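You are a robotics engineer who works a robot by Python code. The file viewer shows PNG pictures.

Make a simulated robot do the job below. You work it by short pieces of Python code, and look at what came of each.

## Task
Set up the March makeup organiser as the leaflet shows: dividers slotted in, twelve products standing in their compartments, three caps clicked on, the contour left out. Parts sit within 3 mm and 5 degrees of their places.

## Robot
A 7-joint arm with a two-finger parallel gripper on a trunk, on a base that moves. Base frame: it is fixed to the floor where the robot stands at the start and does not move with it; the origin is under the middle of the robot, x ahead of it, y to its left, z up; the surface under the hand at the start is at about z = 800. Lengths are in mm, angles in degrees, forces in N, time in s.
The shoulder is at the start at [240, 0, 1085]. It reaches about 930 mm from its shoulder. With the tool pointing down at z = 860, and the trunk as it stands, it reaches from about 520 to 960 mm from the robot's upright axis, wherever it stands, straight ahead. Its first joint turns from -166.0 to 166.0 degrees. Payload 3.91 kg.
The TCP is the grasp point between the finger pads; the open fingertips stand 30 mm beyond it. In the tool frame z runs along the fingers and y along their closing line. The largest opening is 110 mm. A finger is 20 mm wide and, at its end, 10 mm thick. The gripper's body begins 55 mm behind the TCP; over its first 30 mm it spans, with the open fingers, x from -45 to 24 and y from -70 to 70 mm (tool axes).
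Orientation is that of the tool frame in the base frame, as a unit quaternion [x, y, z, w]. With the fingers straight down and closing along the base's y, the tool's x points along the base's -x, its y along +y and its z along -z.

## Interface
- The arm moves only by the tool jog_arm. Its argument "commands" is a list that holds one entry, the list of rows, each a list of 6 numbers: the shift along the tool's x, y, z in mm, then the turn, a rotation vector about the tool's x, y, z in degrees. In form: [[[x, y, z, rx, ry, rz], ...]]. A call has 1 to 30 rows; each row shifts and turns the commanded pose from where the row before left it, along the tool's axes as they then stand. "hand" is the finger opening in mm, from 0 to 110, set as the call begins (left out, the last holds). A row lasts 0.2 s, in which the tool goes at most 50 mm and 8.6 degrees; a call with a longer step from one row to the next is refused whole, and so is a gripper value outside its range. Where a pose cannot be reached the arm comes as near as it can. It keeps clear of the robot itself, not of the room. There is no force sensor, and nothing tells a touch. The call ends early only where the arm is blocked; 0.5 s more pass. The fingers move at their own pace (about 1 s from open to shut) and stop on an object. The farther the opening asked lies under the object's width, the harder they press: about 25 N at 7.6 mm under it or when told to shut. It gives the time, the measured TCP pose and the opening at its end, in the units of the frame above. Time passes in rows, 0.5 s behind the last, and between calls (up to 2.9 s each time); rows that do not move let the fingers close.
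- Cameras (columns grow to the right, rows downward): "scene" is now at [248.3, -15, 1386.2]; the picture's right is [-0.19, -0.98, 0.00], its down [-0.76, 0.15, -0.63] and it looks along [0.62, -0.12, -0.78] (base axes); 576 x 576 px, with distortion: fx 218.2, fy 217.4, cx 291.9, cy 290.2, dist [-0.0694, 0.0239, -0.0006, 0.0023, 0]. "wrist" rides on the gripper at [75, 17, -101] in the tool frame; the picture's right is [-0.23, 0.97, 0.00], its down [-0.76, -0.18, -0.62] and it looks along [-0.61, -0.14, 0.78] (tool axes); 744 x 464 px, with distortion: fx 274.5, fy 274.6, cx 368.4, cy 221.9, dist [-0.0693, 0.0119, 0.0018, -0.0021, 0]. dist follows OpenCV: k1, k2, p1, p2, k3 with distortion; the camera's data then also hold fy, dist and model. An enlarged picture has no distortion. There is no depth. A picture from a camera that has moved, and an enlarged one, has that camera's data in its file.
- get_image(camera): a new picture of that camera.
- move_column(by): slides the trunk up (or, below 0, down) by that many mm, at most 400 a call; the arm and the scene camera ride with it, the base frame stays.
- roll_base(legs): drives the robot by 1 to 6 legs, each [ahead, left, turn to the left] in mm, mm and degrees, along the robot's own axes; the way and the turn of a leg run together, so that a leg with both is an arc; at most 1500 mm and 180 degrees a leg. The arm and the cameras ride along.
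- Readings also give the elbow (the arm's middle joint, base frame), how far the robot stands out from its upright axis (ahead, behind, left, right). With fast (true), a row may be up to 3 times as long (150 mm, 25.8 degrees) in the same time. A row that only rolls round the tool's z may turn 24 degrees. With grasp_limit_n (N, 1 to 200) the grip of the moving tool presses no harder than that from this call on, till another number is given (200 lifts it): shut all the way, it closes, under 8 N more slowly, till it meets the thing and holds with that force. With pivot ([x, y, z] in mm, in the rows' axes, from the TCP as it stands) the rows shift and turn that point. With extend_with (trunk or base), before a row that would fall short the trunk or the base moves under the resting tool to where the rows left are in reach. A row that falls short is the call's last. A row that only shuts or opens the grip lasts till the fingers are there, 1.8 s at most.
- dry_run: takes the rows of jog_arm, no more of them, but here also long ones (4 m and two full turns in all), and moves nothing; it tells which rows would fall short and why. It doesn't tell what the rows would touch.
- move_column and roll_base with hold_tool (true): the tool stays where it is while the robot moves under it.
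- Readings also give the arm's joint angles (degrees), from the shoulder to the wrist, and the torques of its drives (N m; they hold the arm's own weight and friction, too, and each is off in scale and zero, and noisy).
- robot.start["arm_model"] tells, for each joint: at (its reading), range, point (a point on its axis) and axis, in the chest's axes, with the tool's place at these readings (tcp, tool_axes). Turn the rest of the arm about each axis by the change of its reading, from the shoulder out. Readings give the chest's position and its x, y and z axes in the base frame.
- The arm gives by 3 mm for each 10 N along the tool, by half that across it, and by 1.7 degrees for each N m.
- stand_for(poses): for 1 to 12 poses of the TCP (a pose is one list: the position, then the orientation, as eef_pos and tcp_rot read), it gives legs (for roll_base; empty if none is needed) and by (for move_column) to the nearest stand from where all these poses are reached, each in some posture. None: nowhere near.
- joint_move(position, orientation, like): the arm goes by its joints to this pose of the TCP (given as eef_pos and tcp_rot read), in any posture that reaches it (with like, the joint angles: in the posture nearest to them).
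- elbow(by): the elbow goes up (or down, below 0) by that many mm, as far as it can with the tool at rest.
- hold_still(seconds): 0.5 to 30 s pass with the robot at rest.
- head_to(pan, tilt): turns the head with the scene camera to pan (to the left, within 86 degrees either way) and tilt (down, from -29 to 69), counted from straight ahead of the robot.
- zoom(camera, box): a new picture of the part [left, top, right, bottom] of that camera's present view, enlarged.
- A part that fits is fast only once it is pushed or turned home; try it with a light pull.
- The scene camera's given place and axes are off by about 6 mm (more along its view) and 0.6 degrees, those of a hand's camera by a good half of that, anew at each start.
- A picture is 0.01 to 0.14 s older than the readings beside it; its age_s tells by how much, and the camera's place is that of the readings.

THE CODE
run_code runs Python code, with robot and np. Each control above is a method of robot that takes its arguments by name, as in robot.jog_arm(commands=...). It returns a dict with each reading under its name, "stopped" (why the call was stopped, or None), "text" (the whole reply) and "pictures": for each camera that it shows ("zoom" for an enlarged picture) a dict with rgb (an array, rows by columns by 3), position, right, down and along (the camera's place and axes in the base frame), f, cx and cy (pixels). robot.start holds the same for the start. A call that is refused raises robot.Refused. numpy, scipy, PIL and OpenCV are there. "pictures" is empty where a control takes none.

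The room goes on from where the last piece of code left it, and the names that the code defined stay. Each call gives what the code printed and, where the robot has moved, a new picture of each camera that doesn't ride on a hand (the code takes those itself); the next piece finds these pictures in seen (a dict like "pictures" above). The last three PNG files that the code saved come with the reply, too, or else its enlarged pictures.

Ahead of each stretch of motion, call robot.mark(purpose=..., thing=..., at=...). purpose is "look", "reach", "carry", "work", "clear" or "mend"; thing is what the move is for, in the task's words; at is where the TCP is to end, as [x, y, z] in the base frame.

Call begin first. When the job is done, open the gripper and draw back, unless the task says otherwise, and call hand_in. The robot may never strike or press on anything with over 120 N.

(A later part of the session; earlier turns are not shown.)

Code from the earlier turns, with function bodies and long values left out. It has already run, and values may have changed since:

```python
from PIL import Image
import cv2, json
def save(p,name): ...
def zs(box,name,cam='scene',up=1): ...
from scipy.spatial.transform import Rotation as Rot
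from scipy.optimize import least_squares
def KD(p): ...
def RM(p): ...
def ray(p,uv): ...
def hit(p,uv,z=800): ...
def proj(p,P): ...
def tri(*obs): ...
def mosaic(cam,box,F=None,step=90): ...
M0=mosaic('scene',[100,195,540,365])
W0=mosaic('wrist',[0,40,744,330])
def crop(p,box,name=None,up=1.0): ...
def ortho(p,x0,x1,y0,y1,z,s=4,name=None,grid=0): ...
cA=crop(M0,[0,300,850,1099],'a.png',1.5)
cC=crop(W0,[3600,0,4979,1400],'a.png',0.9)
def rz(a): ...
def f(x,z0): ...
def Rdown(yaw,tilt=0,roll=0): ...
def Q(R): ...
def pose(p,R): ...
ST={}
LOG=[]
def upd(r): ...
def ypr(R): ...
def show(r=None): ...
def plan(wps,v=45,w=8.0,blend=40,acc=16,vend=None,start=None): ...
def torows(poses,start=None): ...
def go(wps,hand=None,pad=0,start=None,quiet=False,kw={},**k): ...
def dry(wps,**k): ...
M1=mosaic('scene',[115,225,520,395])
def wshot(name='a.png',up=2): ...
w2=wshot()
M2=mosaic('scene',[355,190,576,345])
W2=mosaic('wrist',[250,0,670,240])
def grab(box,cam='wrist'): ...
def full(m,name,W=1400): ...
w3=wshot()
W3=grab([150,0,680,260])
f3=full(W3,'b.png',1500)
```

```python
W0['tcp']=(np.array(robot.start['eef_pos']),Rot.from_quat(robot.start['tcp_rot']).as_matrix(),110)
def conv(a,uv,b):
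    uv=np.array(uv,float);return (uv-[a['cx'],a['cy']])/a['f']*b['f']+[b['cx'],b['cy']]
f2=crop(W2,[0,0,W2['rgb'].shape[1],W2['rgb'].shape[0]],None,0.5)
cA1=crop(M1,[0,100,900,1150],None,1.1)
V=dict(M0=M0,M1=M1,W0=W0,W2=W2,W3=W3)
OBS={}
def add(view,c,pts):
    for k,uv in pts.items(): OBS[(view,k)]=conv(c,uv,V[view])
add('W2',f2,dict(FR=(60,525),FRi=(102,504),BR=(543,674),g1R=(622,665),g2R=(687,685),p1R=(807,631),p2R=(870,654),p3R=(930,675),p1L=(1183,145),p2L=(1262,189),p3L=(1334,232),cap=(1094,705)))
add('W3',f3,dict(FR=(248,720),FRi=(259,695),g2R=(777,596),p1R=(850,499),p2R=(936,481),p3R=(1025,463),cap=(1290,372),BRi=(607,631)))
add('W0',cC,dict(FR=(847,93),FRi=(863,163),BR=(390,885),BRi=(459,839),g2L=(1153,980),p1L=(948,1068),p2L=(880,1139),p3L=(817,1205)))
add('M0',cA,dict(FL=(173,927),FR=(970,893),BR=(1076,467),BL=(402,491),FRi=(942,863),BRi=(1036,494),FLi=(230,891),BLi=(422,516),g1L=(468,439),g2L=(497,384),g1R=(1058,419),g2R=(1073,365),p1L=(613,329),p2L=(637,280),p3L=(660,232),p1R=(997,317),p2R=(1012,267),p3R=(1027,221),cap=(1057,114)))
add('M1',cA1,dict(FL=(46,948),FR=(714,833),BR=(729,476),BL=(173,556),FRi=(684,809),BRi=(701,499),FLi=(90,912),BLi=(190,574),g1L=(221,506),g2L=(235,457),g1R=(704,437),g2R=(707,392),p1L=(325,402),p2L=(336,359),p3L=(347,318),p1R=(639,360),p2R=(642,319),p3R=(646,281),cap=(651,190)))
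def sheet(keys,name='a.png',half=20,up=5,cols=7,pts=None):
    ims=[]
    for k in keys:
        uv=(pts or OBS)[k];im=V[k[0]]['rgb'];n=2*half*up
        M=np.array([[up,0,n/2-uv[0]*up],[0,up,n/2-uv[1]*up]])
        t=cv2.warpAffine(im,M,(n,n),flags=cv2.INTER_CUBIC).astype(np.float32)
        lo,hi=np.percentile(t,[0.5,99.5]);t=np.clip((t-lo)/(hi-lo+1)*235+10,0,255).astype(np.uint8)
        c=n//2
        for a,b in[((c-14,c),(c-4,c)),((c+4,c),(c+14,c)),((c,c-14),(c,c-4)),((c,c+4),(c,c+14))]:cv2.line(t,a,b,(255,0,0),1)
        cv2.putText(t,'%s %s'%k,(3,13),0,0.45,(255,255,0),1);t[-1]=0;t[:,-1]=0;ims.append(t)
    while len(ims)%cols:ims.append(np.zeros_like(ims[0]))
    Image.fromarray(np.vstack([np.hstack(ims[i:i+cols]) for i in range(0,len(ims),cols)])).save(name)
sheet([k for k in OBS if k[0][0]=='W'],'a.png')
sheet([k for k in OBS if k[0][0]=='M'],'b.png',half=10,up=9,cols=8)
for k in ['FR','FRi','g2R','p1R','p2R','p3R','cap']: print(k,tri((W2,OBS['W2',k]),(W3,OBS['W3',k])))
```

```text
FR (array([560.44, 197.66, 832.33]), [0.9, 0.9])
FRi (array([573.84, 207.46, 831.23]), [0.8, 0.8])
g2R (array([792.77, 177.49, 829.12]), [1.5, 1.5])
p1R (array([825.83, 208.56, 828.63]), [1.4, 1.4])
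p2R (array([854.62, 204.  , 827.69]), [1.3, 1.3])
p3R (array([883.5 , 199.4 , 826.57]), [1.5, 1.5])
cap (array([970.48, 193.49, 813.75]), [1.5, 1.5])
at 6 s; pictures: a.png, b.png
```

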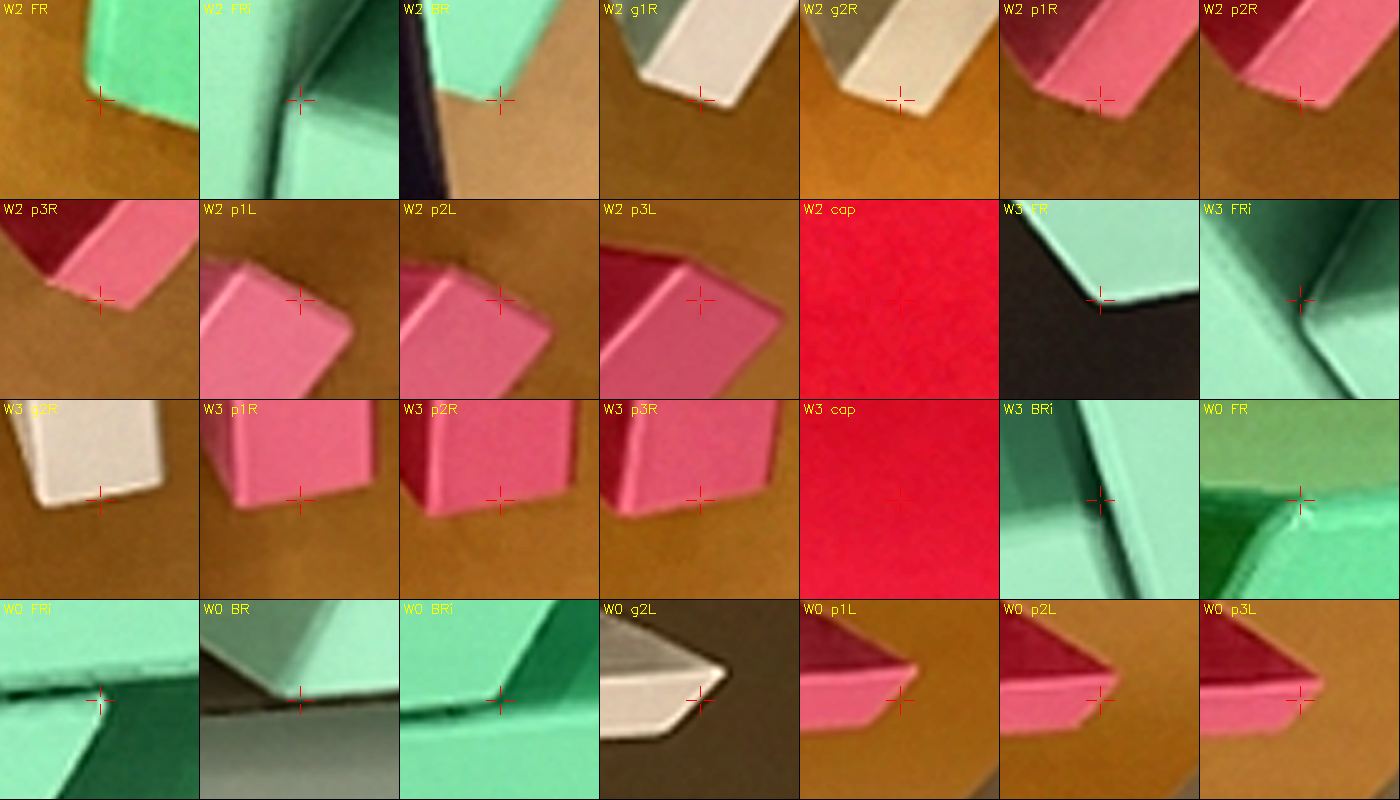

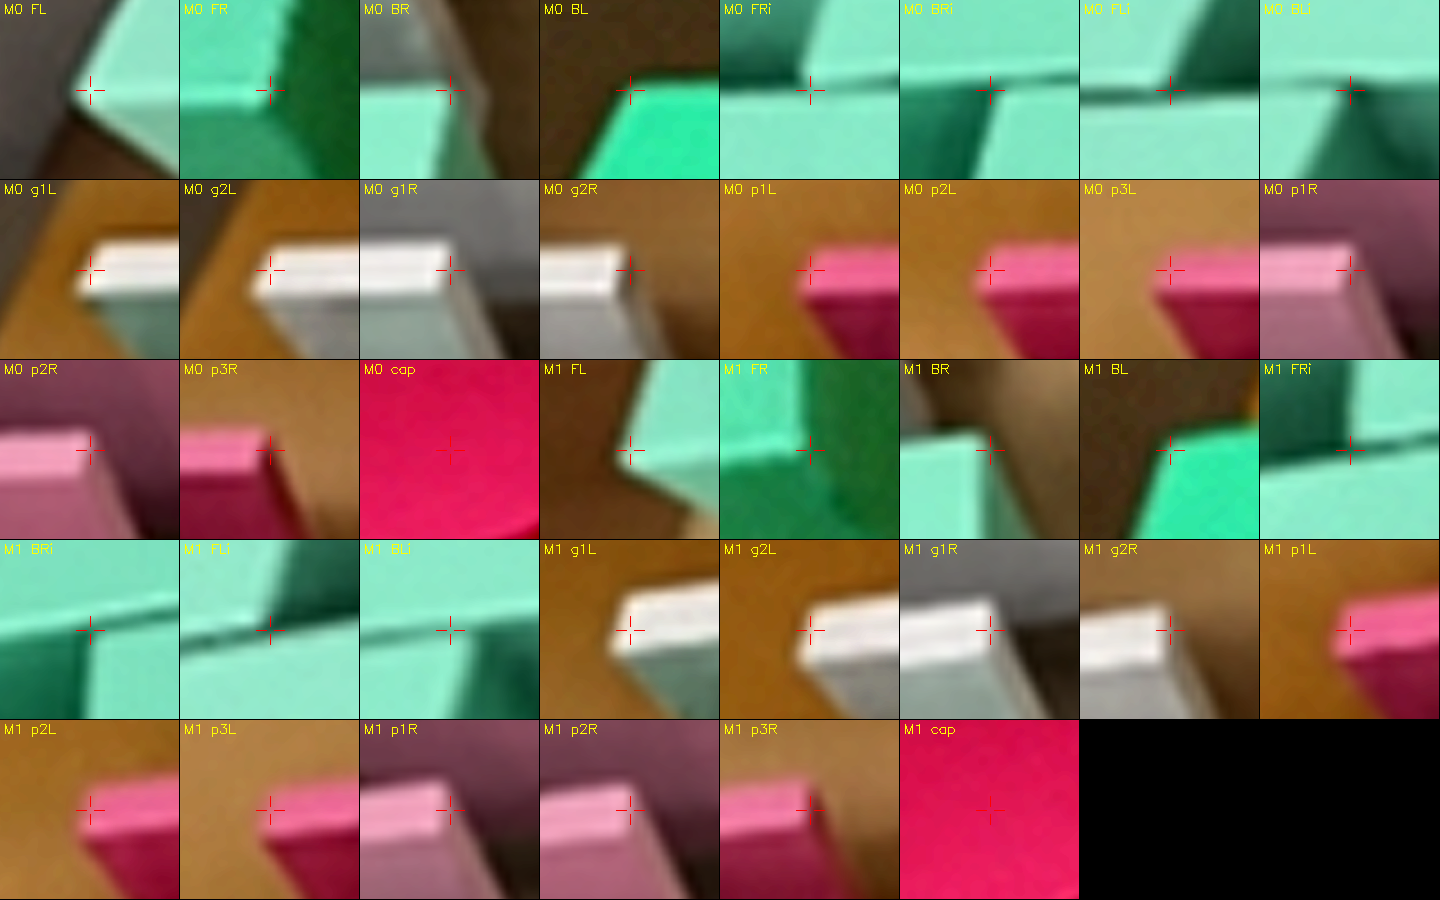

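```python
def around(m,P,half,up=1,name=None):
    uv=proj(m,P)[0];return crop(m,[uv[0]-half,uv[1]-half,uv[0]+half,uv[1]+half],name,up)
def T2B(m,P): p,R,_=m['tcp'];return p+np.array(P,float)@R.T
fa=around(W0,T2B(W0,[5,-58,15]),175,2);fb=around(W0,T2B(W0,[5,58,15]),175,2)
Image.fromarray(np.hstack([fa['rgb'],fb['rgb']])).save('a.png')
fc=around(W2,T2B(W2,[5,-11,15]),175,2);fd=around(W2,T2B(W2,[5,11,15]),175,2)
Image.fromarray(np.hstack([fc['rgb'],fd['rgb']])).save('b.png')
print(fa['rgb'].shape,fc['rgb'].shape)
for m in (W0,W2,W3):
    p,R,_=m['tcp'];print(R.T@(m['position']-p),(RM(m)@R).round(4).tolist())
for c,m,y in((fa,W0,-55),(fb,W0,55),(fc,W2,-8),(fd,W2,8)):print(proj(c,T2B(m,[[10,y,30],[-10,y,30],[0,y,30]])).tolist())
zs([120,240,200,320],'c.png',up=1.5)
```

```text
(700, 700, 3) (700, 700, 3)
[  74.17   17.05 -100.4 ] [[-0.2291, 0.9733, -0.0002], [-0.7624, -0.1796, -0.6216], [-0.6051, -0.1424, 0.7833]]
[  74.78   17.13 -100.84] [[-0.2269, 0.974, -0.0003], [-0.7631, -0.1779, -0.6215], [-0.6052, -0.1408, 0.7835]]
[  75.94   18.47 -102.86] [[-0.2283, 0.9736, -0.003], [-0.762, -0.1805, -0.6219], [-0.606, -0.1396, 0.783]]
[[463.09095126181046, 61.357667283300714], [645.0087786938823, 399.86115700185655], [557.5493613608769, 237.12109796597915]]
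[[155.08275995209556, 90.94999416083238], [154.52310318498326, 508.6695886992858], [154.79097473440697, 308.7341968854314]]
[[407.31052233892467, 59.59769575750386], [519.4108993864821, 426.87319282264093], [465.6028152392249, 250.581271494641]]
[[242.77435750362957, 88.25157826996099], [328.7613820484222, 466.7423706611267], [287.51368081939313, 285.18154558156454]]
at 6 s; pictures: a.png, b.png, c.png
```

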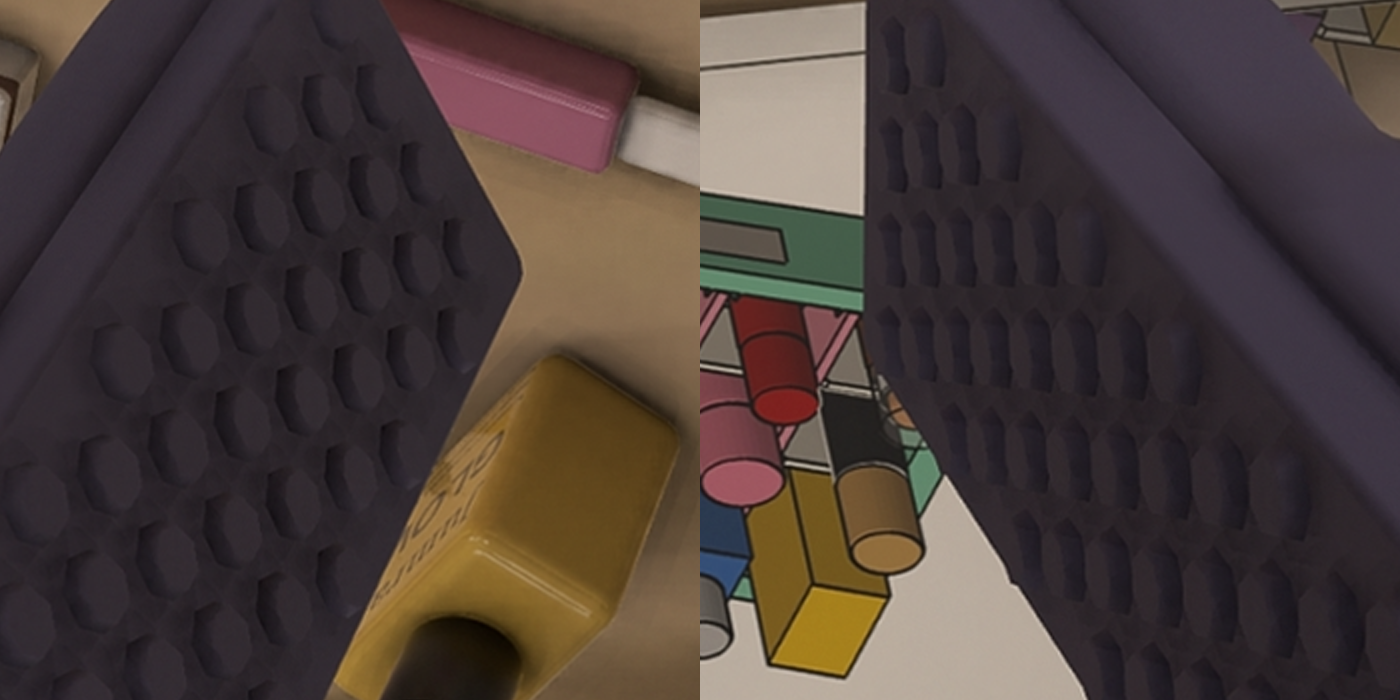

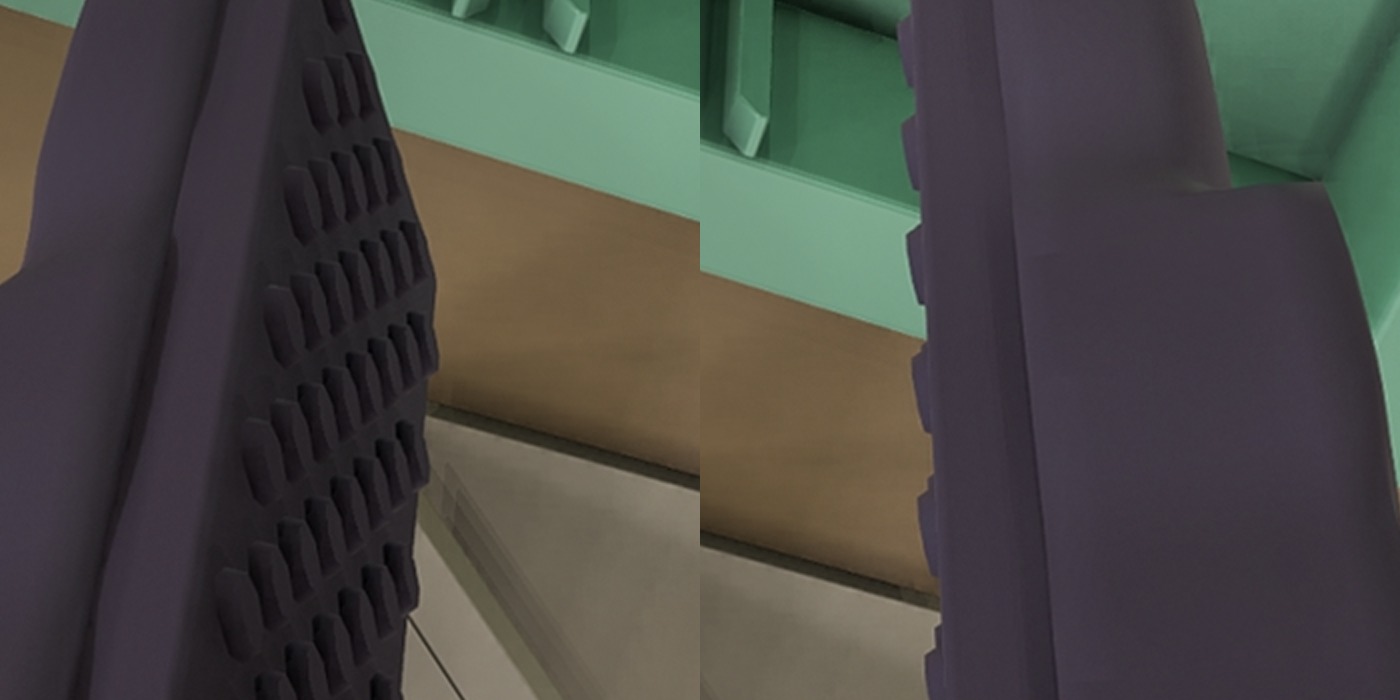

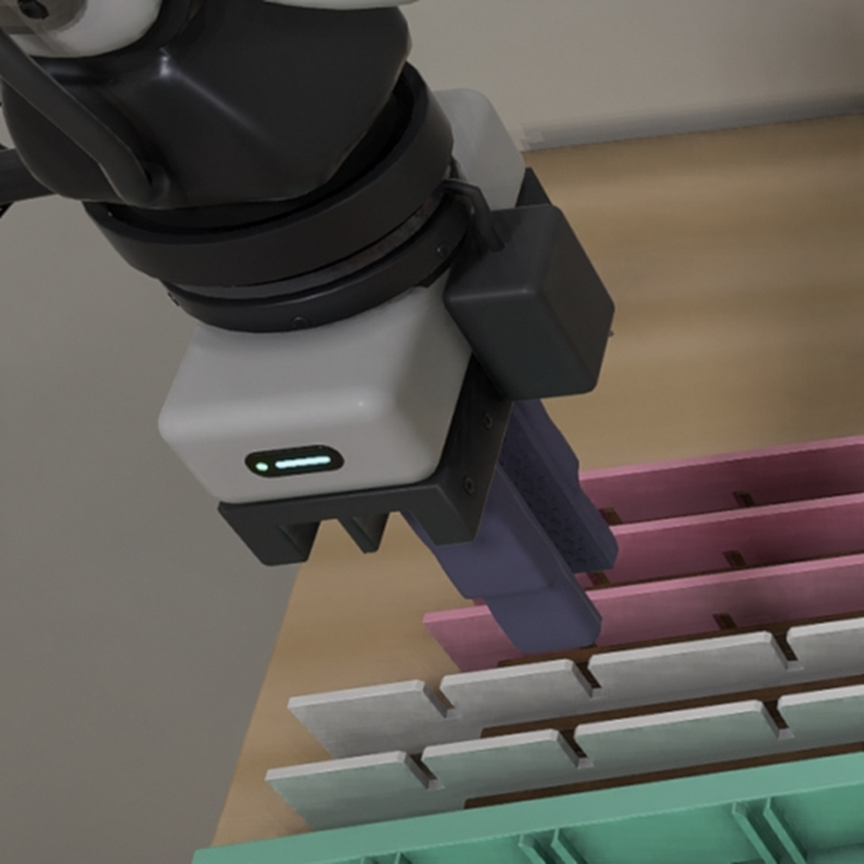

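```python
r=robot.get_image(camera='wrist');print(r.keys(),r['text']);print({k:v for k,v in r['pictures']['wrist'].items() if k!='rgb'}, W3['position'],w3['position'])
print(open('now.json').read()[:1500])
def bright(im,g=2.2): return (255*(np.clip(im.astype(float)/130,0,1))).astype(np.uint8)
fa=around(W0,T2B(W0,[5,-57,15]),330,1.1);fb=around(W0,T2B(W0,[5,57,15]),330,1.1)
Image.fromarray(bright(np.hstack([fa['rgb'],fb['rgb']]))).save('a.png')
fc=around(W2,T2B(W2,[5,0,18]),380,1.4)
Image.fromarray(bright(fc['rgb'])).save('b.png')
print(fa['rgb'].shape)
```

```text
dict_keys(['stopped', 'text', 'taken', 'pictures']) taken
{'position': array([ 790.6,  343.7, 1048.2]), 'right': array([ 0.93, -0.37, -0.01]), 'down': array([-0.28, -0.73,  0.62]), 'along': array([-0.23, -0.58, -0.78]), 'f': 274.5, 'cx': 368.4, 'cy': 221.9, 'fy': 274.6, 'dist': array([-0.07,  0.01,  0.  , -0.  ,  0.  ]), 'model': 'radial', 'age_s': 0.022} [ 790.6  343.7 1048.2] [ 790.6  343.7 1048.2]
{"scene": "pics/145_scene"}
(726, 726, 3)
at 6 s; pictures: a.png, b.png
```

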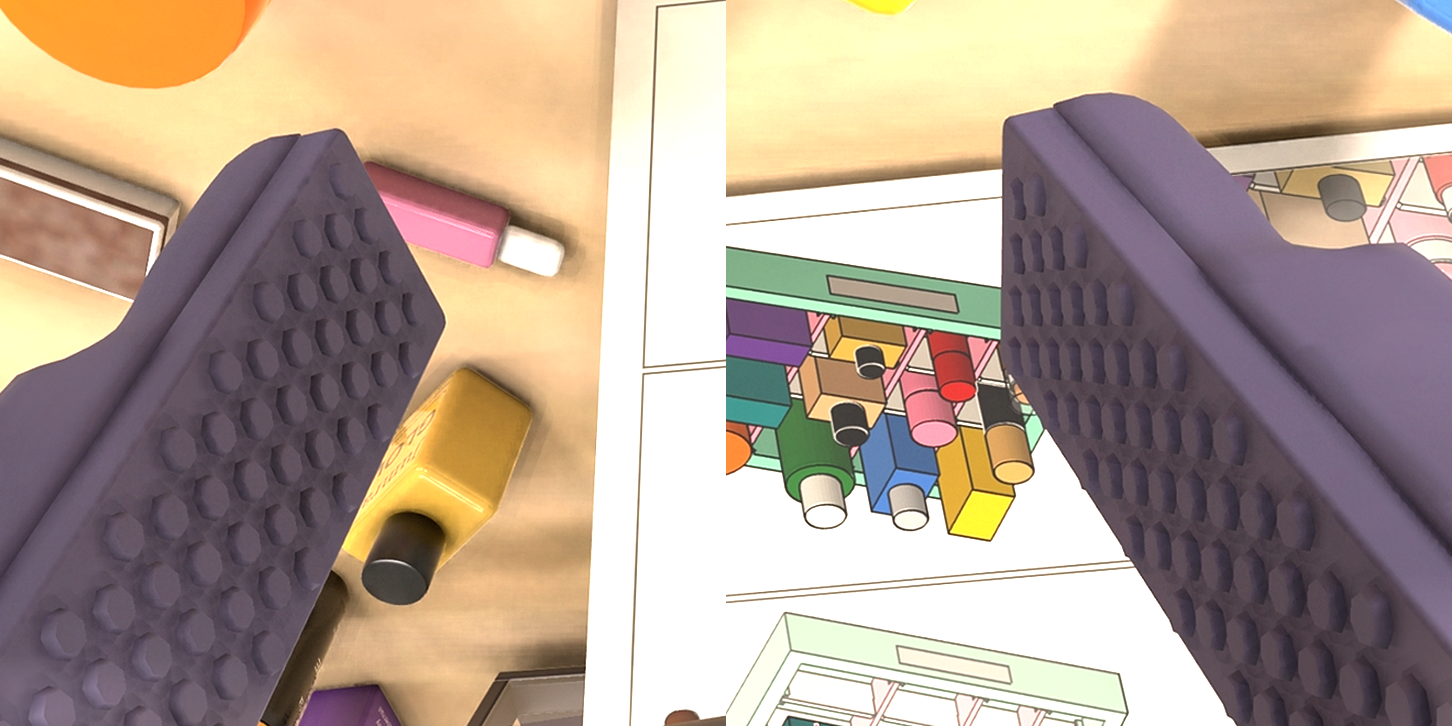

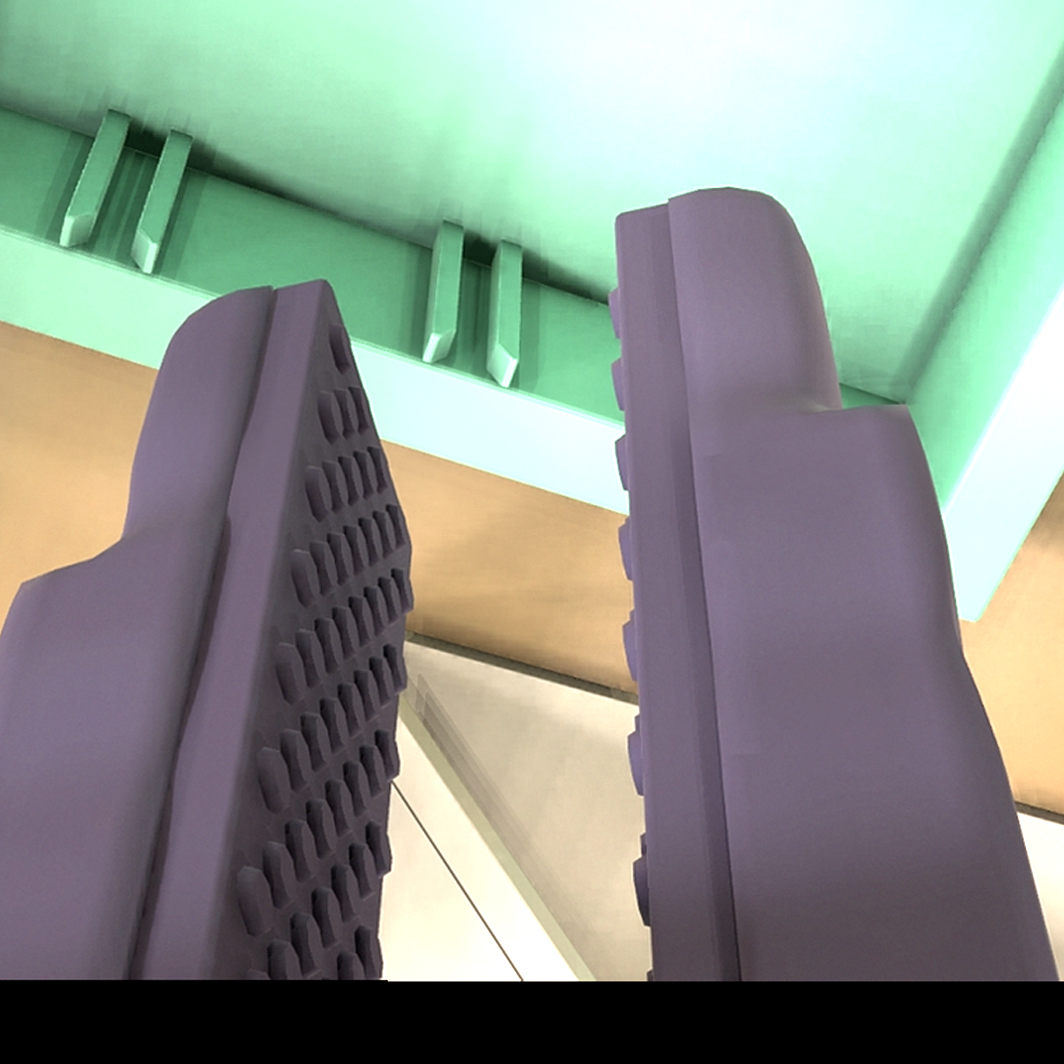

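```python
s3=seen['scene']
for m in (M1,M2,s3): print(m['position'],np.round(RM(m),4).tolist())
# nominal mount of the hand camera
Rm=Rot.from_matrix(np.array([[-0.2272,0.9738,-0.0002],[-0.7628,-0.1781,-0.6216],[-0.6054,-0.1412,0.7833]]).T).as_matrix()  # camera axes in tool
tm=np.array([75,17,-101.])
def campose(m): return np.array(m['position'],float),Rot.from_matrix(RM(m).T).as_matrix()
FING=[]  # (normalised xy, side, opening, feature)
def addf(c,side,g,pts):
    for k,uv in pts.items(): FING.append(((np.array(uv,float)-[c['cx'],c['cy']])/c['f'],side,g,k))
addf(fa,-1,110,dict(seam=(300,135),near=(341,128),far=(446,321)))
addf(fb,1,110,dict(seam=(327,103),near=(277,118),far=(276,375)))
addf(fc,-1,15.9,dict(seam=(273,287),near=(326,279),far=(411,545)))
addf(fc,1,15.9,dict(seam=(668,199),near=(616,214)))
def BA(OBS,V,sp=0.4,sr=0.1,verbose=True,extra=None,x0=None):
    views=sorted({k[0] for k in OBS});names=sorted({k[1] for k in OBS})
    names=[n for n in names if sum(k[1]==n for k in OBS)>1]
    X0=np.array([tri(*[(V[k[0]],OBS[k]) for k in OBS if k[1]==n])[0] for n in names])
    nv=len(views)
    def unpack(x): return x[:6],x[6:12],x[12:19],x[19:21],x[21:21+6*nv].reshape(-1,6),x[21+6*nv:].reshape(-1,3)
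    def res(x,det=False):
        cw,cs,fg,fs,dv,X=unpack(x);out=[cw[:3]/3,cw[3:]/0.35,cs[:3]/6,cs[3:]/0.6,(dv[:,:3]/sp).ravel(),(dv[:,3:]/sr).ravel(),fs/0.001];dd={}
        cams={}
        for i,v in enumerate(views):
            c=cw if v[0]=='W' else cs;p,R=campose(V[v])
            cams[v]=(p+R@(c[:3]+dv[i,:3]),R@Rot.from_rotvec(np.radians(c[3:]+dv[i,3:])).as_matrix())
        for (v,n),uv in OBS.items():
            if n not in names:continue
            p,R=cams[v];q=R.T@(X[names.index(n)]-p);m=V[v]
            e=q[:2]/q[2]*m['f']*(1+fs[0 if v[0]=='W' else 1])+[m['cx'],m['cy']]-uv
            out.append(e/((2.0 if v[0]=='W' else 1.0)*(2 if n=='cap' else 1)));dd[v,n]=e
        pc=tm+Rm@cw[:3];Rc=Rm@Rot.from_rotvec(np.radians(cw[3:])).as_matrix()
        a,dy,z,sx,sy,sz,x0_=fg
        out.append([(z-30)/1.0,x0_/0.5,(a-9)/2])
        for i,(xy,s,g,k) in enumerate(FING):
            P=dict(near=[a+x0_,s*(g/2+dy),z],far=[-a+x0_,s*(g/2+dy),z],seam=[sx,s*(g/2+sy),sz])[k]
            q=Rc.T@(np.array(P)-pc);e=(q[:2]/q[2]*(1+fs[0])-xy)*1647;out.append(e/(5 if k=='far' else 2));dd['f',i,s,g,k]=e
        if extra: out.append(extra(dict(zip(names,X))))
        return (dd,cams) if det else np.concatenate([np.ravel(o) for o in out])
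    x=np.r_[np.zeros(12),[9,0,30,9,3,30,0],0,0,np.zeros(6*nv),X0.ravel()]
    r=least_squares(res,x,loss='soft_l1',f_scale=2);cw,cs,fg,fs,dv,X=unpack(r.x)
    sd=np.sqrt(np.diag(np.linalg.inv(r.jac.T@r.jac)));dd,cams=res(r.x,True)
    if verbose:
        print('cost',r.cost,len(r.fun)-len(r.x));print('wrist',cw,'sd',sd[:6],'\n tool pos',tm+Rm@cw[:3]);print('scene',cs,'sd',sd[6:12]);print('fing',fg,'fs',fs*1000)
        for v,d in zip(views,dv):print(v,d)
        for n,P,s in zip(names,X,sd[21+6*nv:].reshape(-1,3)):print(n,P,s)
        print({k:e.round(1).tolist() for k,e in dd.items() if np.abs(e).max()>3})
    return dict(cw=cw,cs=cs,fs=fs,X=dict(zip(names,X)),cams=cams,fg=fg)
B=BA(OBS,V)
```

```text
[ 312.1   66.6 1386.1] [[-0.3207, -0.9472, 0.0002], [-0.7364, 0.2492, -0.629], [0.5958, -0.2019, -0.7774]]
[ 312.    66.8 1387.3] [[-0.3209, -0.9471, 0.0], [-0.7362, 0.2494, -0.6292], [0.5959, -0.2019, -0.7773]]
[ 312.1   66.7 1387.3] [[-0.3209, -0.9471, 0.0], [-0.7362, 0.2494, -0.6291], [0.5958, -0.2019, -0.7773]]
cost 22.07712917640763 93
wrist [ 2.7   5.28  6.75 -0.24  0.06 -0.06] sd [0.32 0.82 0.95 0.15 0.1  0.08] 
 tool pos [ 66.28  17.74 -99.  ]
scene [ -3.82   2.82 -10.74   0.58   0.14  -0.58] sd [1.71 2.74 2.35 0.23 0.16 0.16]
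fing [ 9.87  0.96 30.02 10.3   4.17 29.51 -0.02] fs [ 0.14 -0.12]
M0 [ 0.06  0.03 -0.04 -0.01 -0.    0.01]
M1 [-0.07 -0.02  0.    0.02  0.   -0.02]
W0 [ 0.01 -0.   -0.    0.    0.   -0.  ]
W2 [ 0.16  0.46 -0.06 -0.1   0.08  0.06]
W3 [-0.26 -0.31  0.18  0.07 -0.1  -0.03]
BL [769.25 407.41 840.24] [4.72 3.67 5.48]
BLi [766.97 406.32 828.15] [4.74 3.69 5.64]
BR [737.93 170.49 840.13] [0.56 0.67 1.35]
BRi [728.25 183.67 839.79] [0.52 0.67 1.31]
FL [602.05 432.1  837.21] [3.04 3.82 5.34]
FLi [610.75 417.84 838.78] [3.07 3.62 5.24]
FR [568.53 193.43 839.61] [0.57 0.75 1.23]
FRi [581.96 203.24 839.  ] [0.56 0.74 1.23]
cap [957.72 193.54 827.74] [1.37 0.95 1.95]
g1L [790.9  390.01 840.63] [4.95 3.5  5.49]
g1R [765.15 179.18 838.36] [0.66 0.71 1.46]
g2L [820.3  387.87 838.47] [1.11 1.2  1.76]
g2R [792.02 175.41 838.37] [0.56 0.7  1.41]
p1L [842.47 350.56 838.55] [0.91 0.84 1.66]
p1R [823.26 205.58 838.45] [0.6  0.7  1.45]
p2L [869.3  346.97 838.34] [1.01 0.85 1.69]
p2R [850.17 201.94 838.64] [0.67 0.71 1.49]
p3L [895.57 342.92 838.45] [1.12 0.86 1.72]
p3R [877.09 198.07 838.29] [0.76 0.73 1.54]
{('f', 2, -1, 110, 'far'): [2.2, 3.1], ('f', 5, 1, 110, 'far'): [-0.6, -11.8], ('f', 8, -1, 15.9, 'far'): [1.0, 4.5]}
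at 6 s; pictures: none, as the robot has not moved
```

```python
def cal(m,view=None):
    q=dict(m);isw=m.get('cam',None)=='wrist' or (m.get('cam') is None and 'tcp' in m)
    if view: p,R=B['cams'][view]
    else:
        c=B['cw'] if isw else B['cs'];p,R=campose(m);p=p+R@c[:3];R=R@Rot.from_rotvec(np.radians(c[3:])).as_matrix()
    q['position']=p;q['right'],q['down'],q['along']=R.T;return q
def camtcp(m):
    p,R=campose(m);Rt=R@Rm.T;return p-Rt@tm,Rt
for m in (W0,W2,W3):print(camtcp(m)[0],ypr(camtcp(m)[1]),m['tcp'][0],ypr(m['tcp'][1]))
def inframe(m,o,yaw):
    q=dict(m);R=rz(yaw);q['position']=R.T@(np.array(m['position'])-[o[0],o[1],0])
    for k in('right','down','along'):q[k]=R.T@np.array(m[k])
    return q
TY=-7.6
TO=(B['X']['FR']+B['X']['BR'])/2+rz(TY)@[0,120.5,0];print(TO)
def tortho(m,u0,u1,v0,v1,z,s=4,name=None,grid=10): return ortho(inframe(m,TO,TY),u0,u1,v0,v1,z,s,name,grid)
tortho(cal(W2,'W2'),-95,235,-130,130,838.7,4,'a.png');tortho(cal(W3,'W3'),-95,235,-130,130,838.7,4,'b.png');tortho(cal(M1,'M1'),-95,235,-130,130,838.7,4,'c.png');
```

```text
[ 529.9 -169.  1081.4] [ 0. -0.  0.] [ 529.1 -168.9 1082. ] [ 0.11 -0.    0.  ]
[660.74 255.59 989.72] [-65.23   0.27  -0.22] [660.5 255.7 989.9] [-65.25   0.28  -0.23]
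[762.48 272.29 947.08] [-98.33  -0.15  -0.27] [760.7 271.7 945.2] [-98.28  -0.21  -0.42]
[669.17 301.4  839.87]
at 6 s; pictures: a.png, b.png, c.png
```

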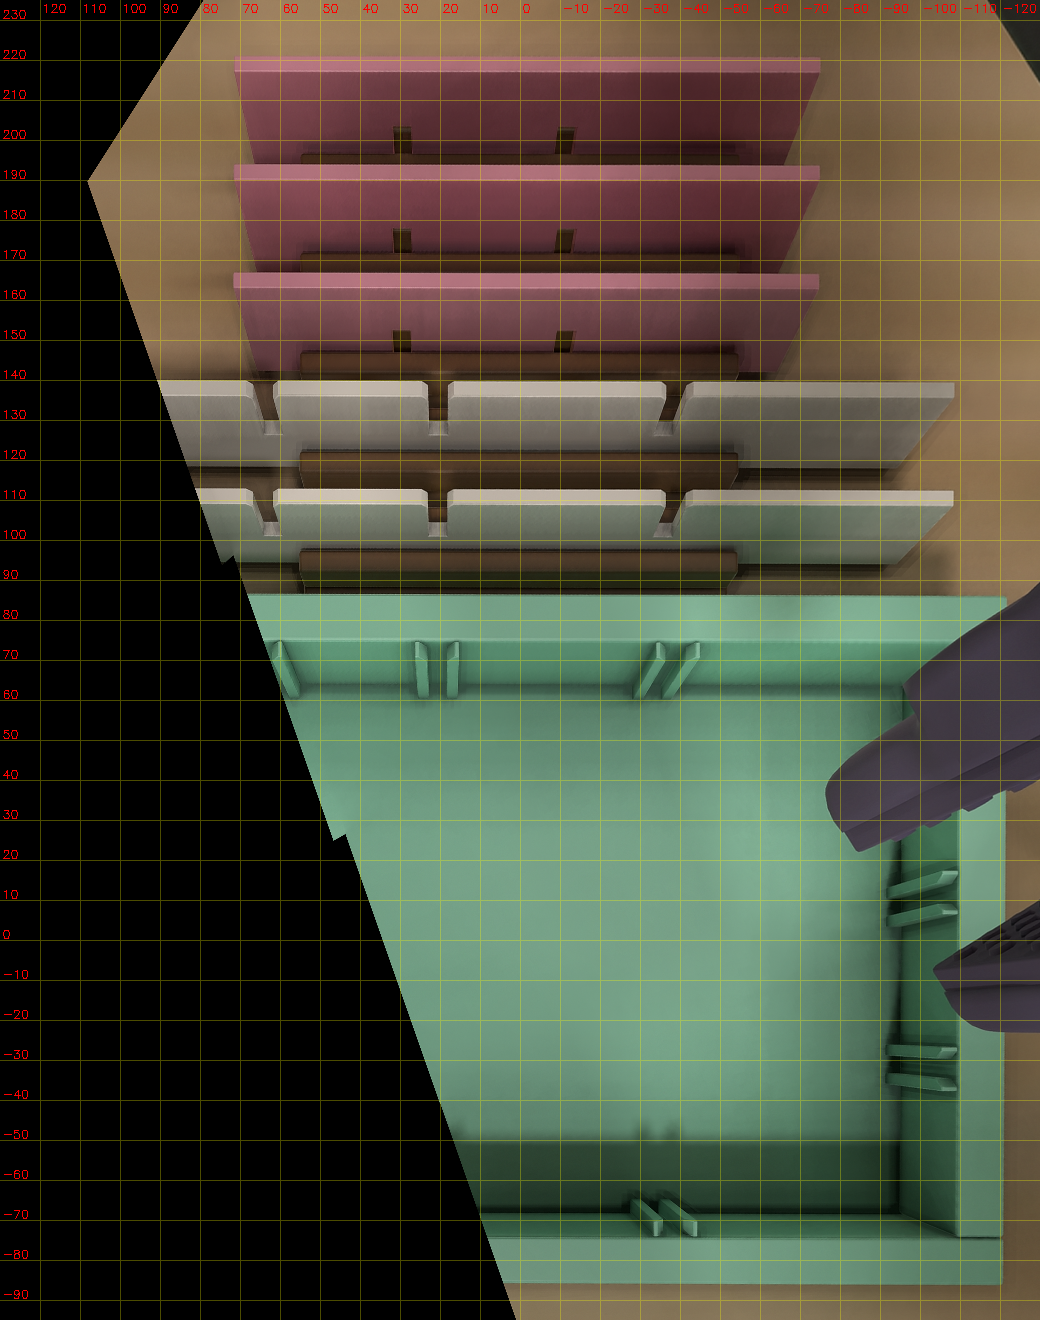

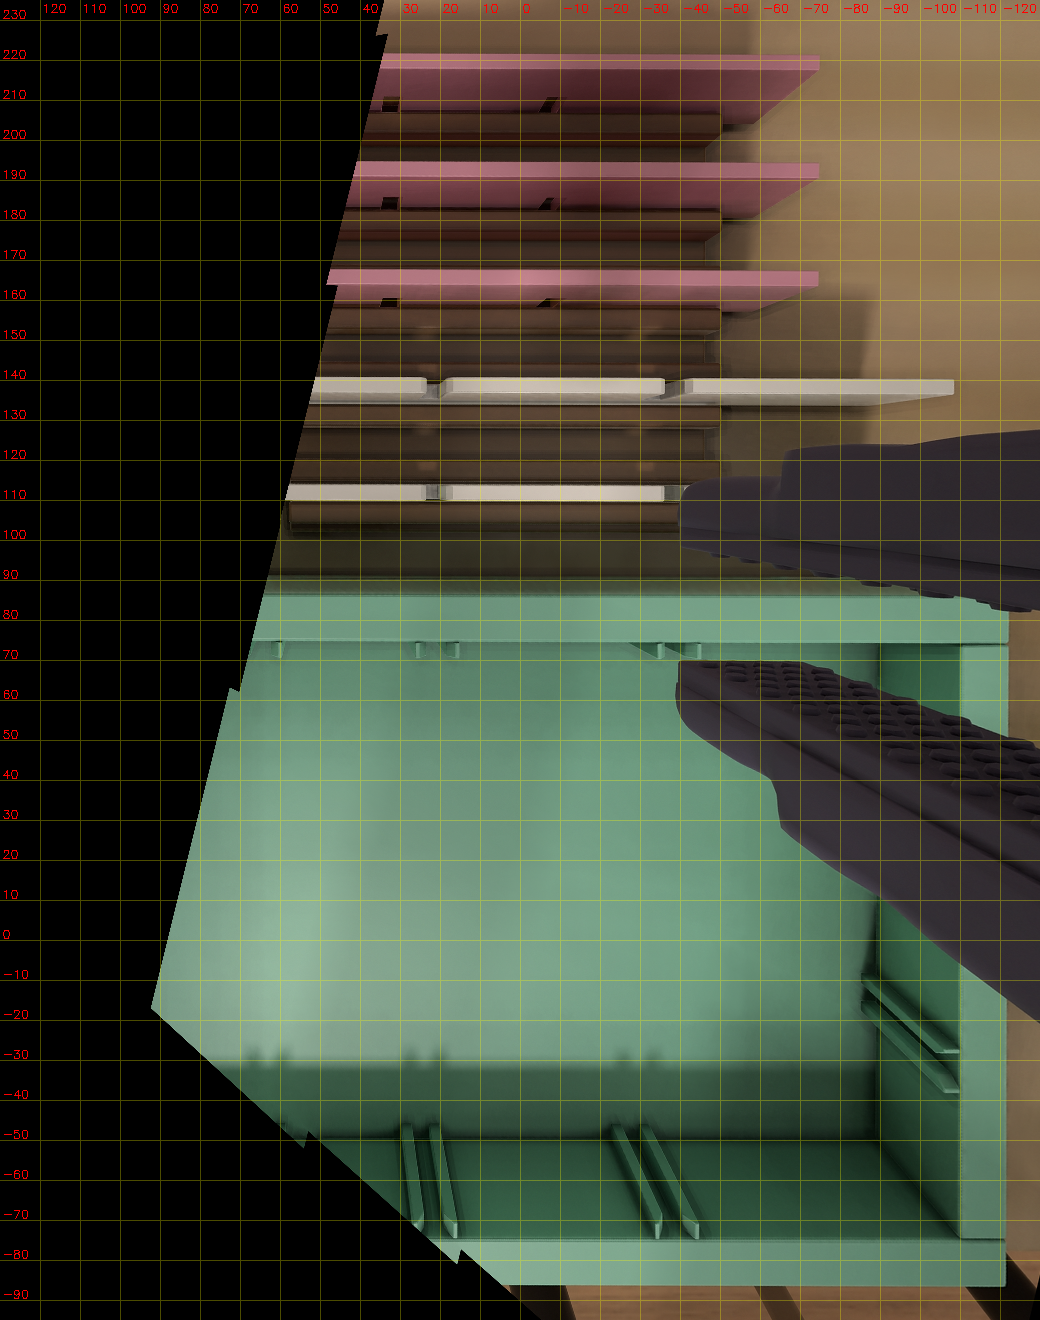

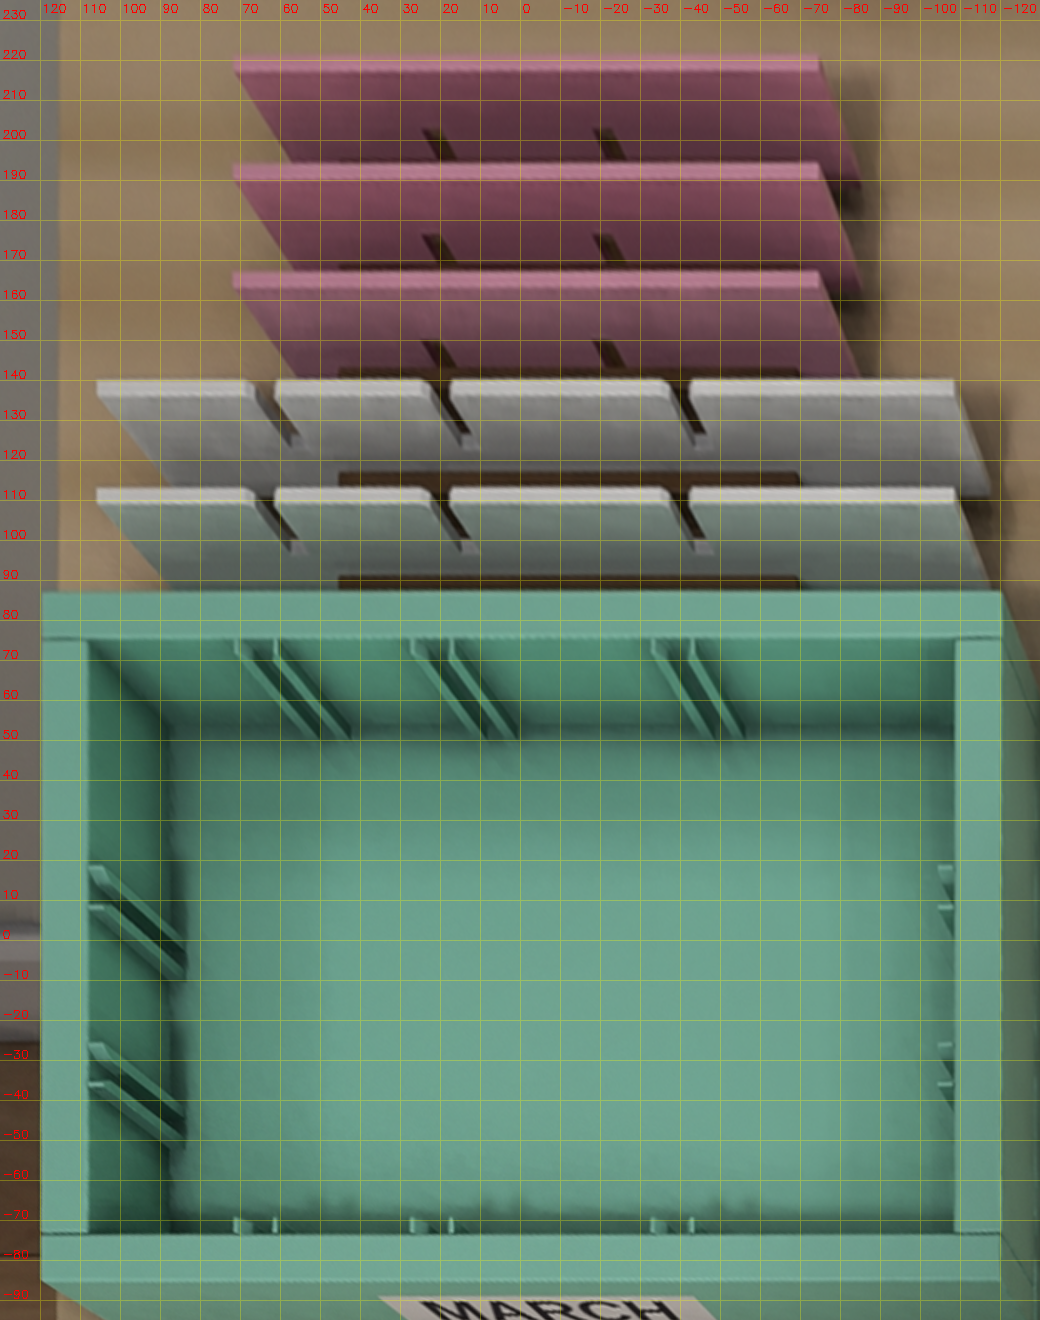

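```python
r=upd(robot.hold_still(seconds=0.5));show()
w=robot.get_image(camera='wrist')['pictures']['wrist'];print(camtcp(w)[0],ypr(camtcp(w)[1]))
AM=robot.start['arm_model']
def fk(q,r=None):
    r=r or ST['r'];C=np.array(r['chest axes']).T;c=np.array(r['chest position'])
    R=np.eye(3);t=np.zeros(3);pts=[]
    for i in range(7):
        a=np.array(AM['axis'][i]);a=a/np.linalg.norm(a);p=np.array(AM['point'][i]);pts.append(c+C@(R@p+t))
        Ri=Rot.from_rotvec(a*np.radians(q[i]-AM['at'][i])).as_matrix()
        t=t+R@(p-Ri@p);R=R@Ri
    return c+C@(R@AM['tcp']+t),C@R@np.array(AM['tool_axes']).T,np.array(pts)
p,R,pts=fk(r['joint angles']);print(p,ypr(R));print(pts)
```

```text
t 6.9 p [760.5 271.6 945.3] ypr [-98.19  -0.21  -0.42] grip 15.8 stop None 
  q [22.4, 106.5, -93.3, 104.3, -74.4, 82.6, -9.2] elbow [620.9, -62.9, 1188.1] base [72.0, 116.6, -7.8] chest [206.6, 95.8, 1085.5] 
  tq [-1.1, 18.97, 8.85, -2.49, -0.29, -0.12, 0.09]
[760.8  271.27 945.66] [-98.19  -0.18  -0.3 ]
[760.76 271.94 945.57] [-98.19  -0.34  -0.26]
[[ 305.67   82.19 1185.5 ]
 [ 305.67   82.19 1085.5 ]
 [ 395.11   30.09 1116.21]
 [ 622.21  -61.4  1185.85]
 [ 689.03   38.65 1180.79]
 [ 761.53  270.48 1150.56]
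 [ 761.27  271.03 1080.57]]
at 7 s; pictures: scene
```

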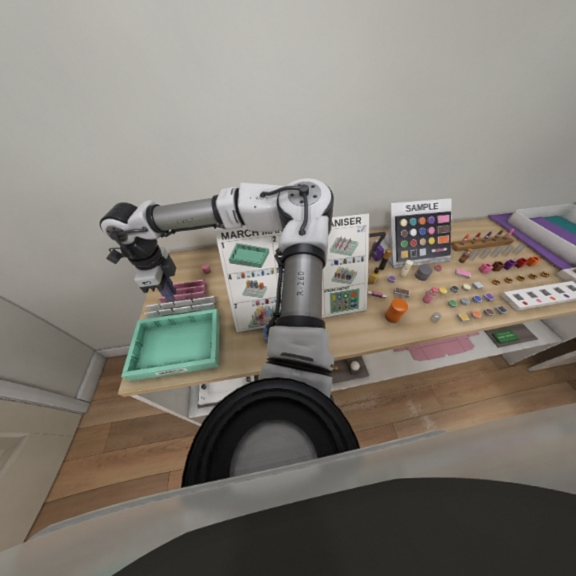

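```python
def wz(box):
    z=robot.zoom(camera='wrist',box=[int(v) for v in box])['pictures']['zoom'];z['cam']='wrist';z['tcp']=(ST['p'].copy(),ST['R'].copy(),ST['r']['gripper_width']);return z
def shift(a,b,uv,half=60):
    ub=conv(a,uv,b);s=b['f']/a['f']
    A=cv2.getRectSubPix(cv2.cvtColor(a['rgb'],7),(2*half,2*half),tuple(map(float,uv))).astype(np.float32)
    M=np.array([[1/s,0,half-0.5-ub[0]/s],[0,1/s,half-0.5-ub[1]/s]])
    Bb=cv2.warpAffine(cv2.cvtColor(b['rgb'],7),M,(2*half,2*half)).astype(np.float32)
    return cv2.phaseCorrelate(A,Bb,cv2.createHanningWindow((2*half,2*half),cv2.CV_32F))
z=wz([430,110,550,185]);print(z['position'],z['f'])
for k in('p1R','p2R','p3R'):print(shift(W3,z,OBS['W3',k]))
```

```text
[ 788.8  342.7 1046.8] 1578.3
((-0.6657205656616867, -0.05433895532801358), 0.8167769236034818)
((-0.745396697852712, -0.30822193787708585), 0.7274153227276272)
((-0.9996756500099337, 0.45520863067610406), 0.8113664269447327)
at 7 s; pictures: 151_zoom.png
```

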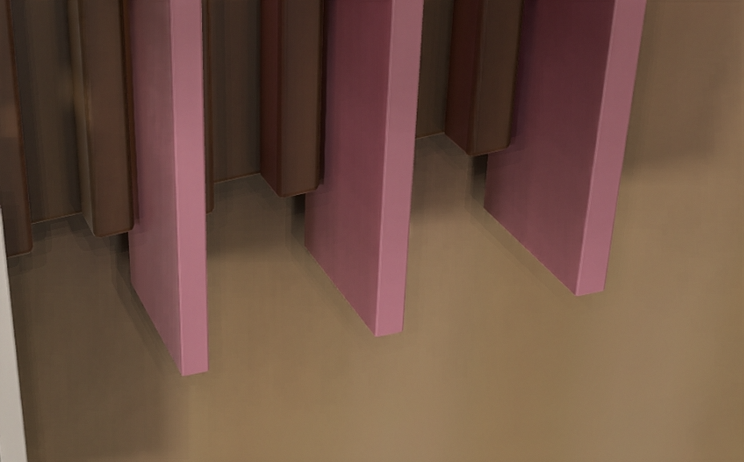

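```python
def fuse(m,r):
    p1,R1=camtcp(m);p2,R2=np.array(r['eef_pos']),Rot.from_quat(r['tcp_rot']).as_matrix();p3,R3,_=fk(r['joint angles'],r)
    p=0.2*p1+0.6*p2+0.2*p3
    R=Rot.from_matrix([R1,R2,R3]).mean([0.45,0.4,0.15]).as_matrix()
    return p,R,(p1-p2,p3-p2)
def setpose(m,p,R):
    m['raw']=m.get('raw',{k:m[k] for k in('position','right','down','along')})
    m['position']=p+R@tm;m['right'],m['down'],m['along']=(R@Rm).T;m['tcp']=(p,R,m['tcp'][2])
for l in LOG:print(l['time'],l['eef_pos'])
for m,r in((W0,LOG[0]),(W2,LOG[2])):
    p,R,d=fuse(m,r);print(d);setpose(m,p,R)
setpose(W3,np.array([760.7,271.6,945.4]),Rot.from_matrix([Rot.from_quat(LOG[3]['tcp_rot']).as_matrix(),camtcp(W3)[1],camtcp(w)[1]]).mean().as_matrix())
OBS.pop(('M1','BLi'));OBS.pop(('M0','BLi'))
def flat(X):
    d=[X[n][2] for n in X if n[0] in'gp' and n[-1] in 'LR'];t=[X[n][2] for n in('FR','BR','FL','BL','FRi','BRi','FLi')]
    return np.r_[(d-np.mean(d))/0.15,(t-np.mean(t))/0.3]
B=BA(OBS,V,sp=0.5,extra=flat)
```

```text
0.0 [529.1, -168.9, 1082.0]
1.8 [568.6, -124.2, 1081.6]
4.6 [660.5, 255.7, 989.9]
6.4 [760.7, 271.7, 945.2]
6.9 [760.5, 271.6, 945.3]
(array([ 0.8, -0.1, -0.6]), array([-0.57, -0.32, -0.58]))
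(array([ 0.24, -0.11, -0.18]), array([ 0.37, -1.93, -0.17]))
cost 21.450241001668285 109
wrist [ 3.09  5.28  6.63 -0.19 -0.09 -0.12] sd [0.31 0.8  0.94 0.13 0.1  0.07] 
 tool pos [ 66.26  18.13 -99.09]
scene [-3.35  3.29 -9.49  0.47  0.09 -0.56] sd [1.64 2.54 2.28 0.21 0.15 0.14]
fing [ 9.89  0.97 30.01 10.5   4.18 29.45  0.14] fs [ 0.07 -0.09]
M0 [ 0.03  0.02 -0.04 -0.01 -0.01  0.02]
M1 [-0.06  0.01 -0.01  0.02  0.01 -0.03]
W0 [ 0.05 -0.02 -0.    0.01  0.03  0.01]
W2 [-0.09  0.27  0.35 -0.04 -0.   -0.01]
W3 [-0.09 -0.22 -0.27  0.03 -0.07 -0.  ]
BL [768.18 407.42 839.08] [1.01 1.09 1.27]
BR [736.59 170.52 839.19] [0.56 0.66 1.25]
BRi [726.77 183.66 839.09] [0.52 0.66 1.25]
FL [599.52 430.14 839.07] [0.95 1.31 1.27]
FLi [609.08 416.99 839.07] [0.93 1.25 1.27]
FR [567.15 193.3  839.2 ] [0.59 0.71 1.23]
FRi [580.61 203.09 838.81] [0.57 0.71 1.23]
cap [955.57 193.63 826.52] [1.37 0.96 1.83]
g1L [791.54 391.22 837.55] [0.98 1.03 1.36]
g1R [763.66 179.2  837.55] [0.59 0.71 1.35]
g2L [818.8  387.68 837.55] [0.89 0.99 1.36]
g2R [790.4  175.48 837.55] [0.56 0.71 1.35]
p1L [841.05 350.4  837.56] [0.74 0.83 1.36]
p1R [821.56 205.59 837.56] [0.6  0.7  1.35]
p2L [867.63 346.72 837.53] [0.8  0.84 1.36]
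p2R [848.43 201.94 837.57] [0.66 0.71 1.36]
p3L [893.84 342.66 837.54] [0.87 0.85 1.36]
p3R [875.08 198.21 837.52] [0.73 0.72 1.36]
{('f', 2, -1, 110, 'far'): [2.7, 3.2], ('f', 5, 1, 110, 'far'): [-0.2, -11.0], ('f', 8, -1, 15.9, 'far'): [0.8, 5.0]}
at 7 s; pictures: none, as the robot has not moved
```

```python
TO=np.array([667.8,300.5,0]);TY=-7.63
def TB(u,v,z): return TO*[1,1,0]+rz(TY)@np.array([u,v,z],float)
def BT(P): return rz(TY).T@(np.array(P,float)-TO*[1,1,0])
X=B['X']
for n in('g1','g2','p1','p2','p3'):print(n,BT(X[n+'L']),BT(X[n+'R']),BT((X[n+'L']+X[n+'R'])/2))
RG=Rdown(TY-90)
g1=(X['g1L']+X['g1R'])/2
robot.mark(purpose='reach',thing='first grey divider',at=[float(g1[0]),float(g1[1]),853.0])
go([([g1[0],g1[1],895],RG),([g1[0],g1[1],853],RG)],blend=20,v=30,acc=12,vend=6)
def W(box=None,name=None,Wd=1400):
    """calibrated hand view with fused pose"""
    if box is None:
        m=robot.get_image(camera='wrist')['pictures']['wrist'];m['cam']='wrist';m['tcp']=(0,0,ST['r']['gripper_width'])
    elif box[2]-box[0]<=260 and box[3]-box[1]<=165: m=wz(box)
    else: m=grab(box)
    p,R,d=fuse(m,ST['r']);setpose(m,p,R);c=cal(m);c['uncal']=m
    if name: full(c,name,Wd)
    return c
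W4=W([200,0,560,260],'a.png')
tortho(W4,50,170,-115,60,837.5,6,'b.png');print(BT(W4['tcp'][0]),ypr(W4['tcp'][1]))
```

```text
g1 [110.59 106.35 837.55] [ 111.12 -107.5   837.55] [110.86  -0.57 837.55]
g2 [138.08 106.45 837.55] [ 138.11 -107.64  837.55] [138.1   -0.59 837.55]
p1 [165.09  72.47 837.56] [165.   -73.66 837.56] [165.04  -0.59 837.56]
p2 [191.93  72.34 837.53] [192.12 -73.7  837.57] [192.02  -0.68 837.55]
p3 [218.44  71.8  837.54] [219.03 -73.86 837.52] [218.73  -1.03 837.53]
7 rows; err [ 0.1   0.29 -0.4 ]
t 8.7 p [777.7 285.5 852.6] ypr [-97.7   -0.03   0.49] grip 15.8 stop None 
  q [17.7, 99.5, -102.3, 100.7, -83.0, 76.2, -9.0] elbow [639.8, -38.7, 1137.2] base [72.0, 116.6, -7.8] chest [206.6, 95.8, 1085.5] 
  tq [-0.96, 19.62, 8.54, -1.88, -0.39, -0.21, 0.21]
[111.24  -0.07 852.28] [-97.67   0.08   0.42]
at 9 s; pictures: scene, a.png, b.png
```

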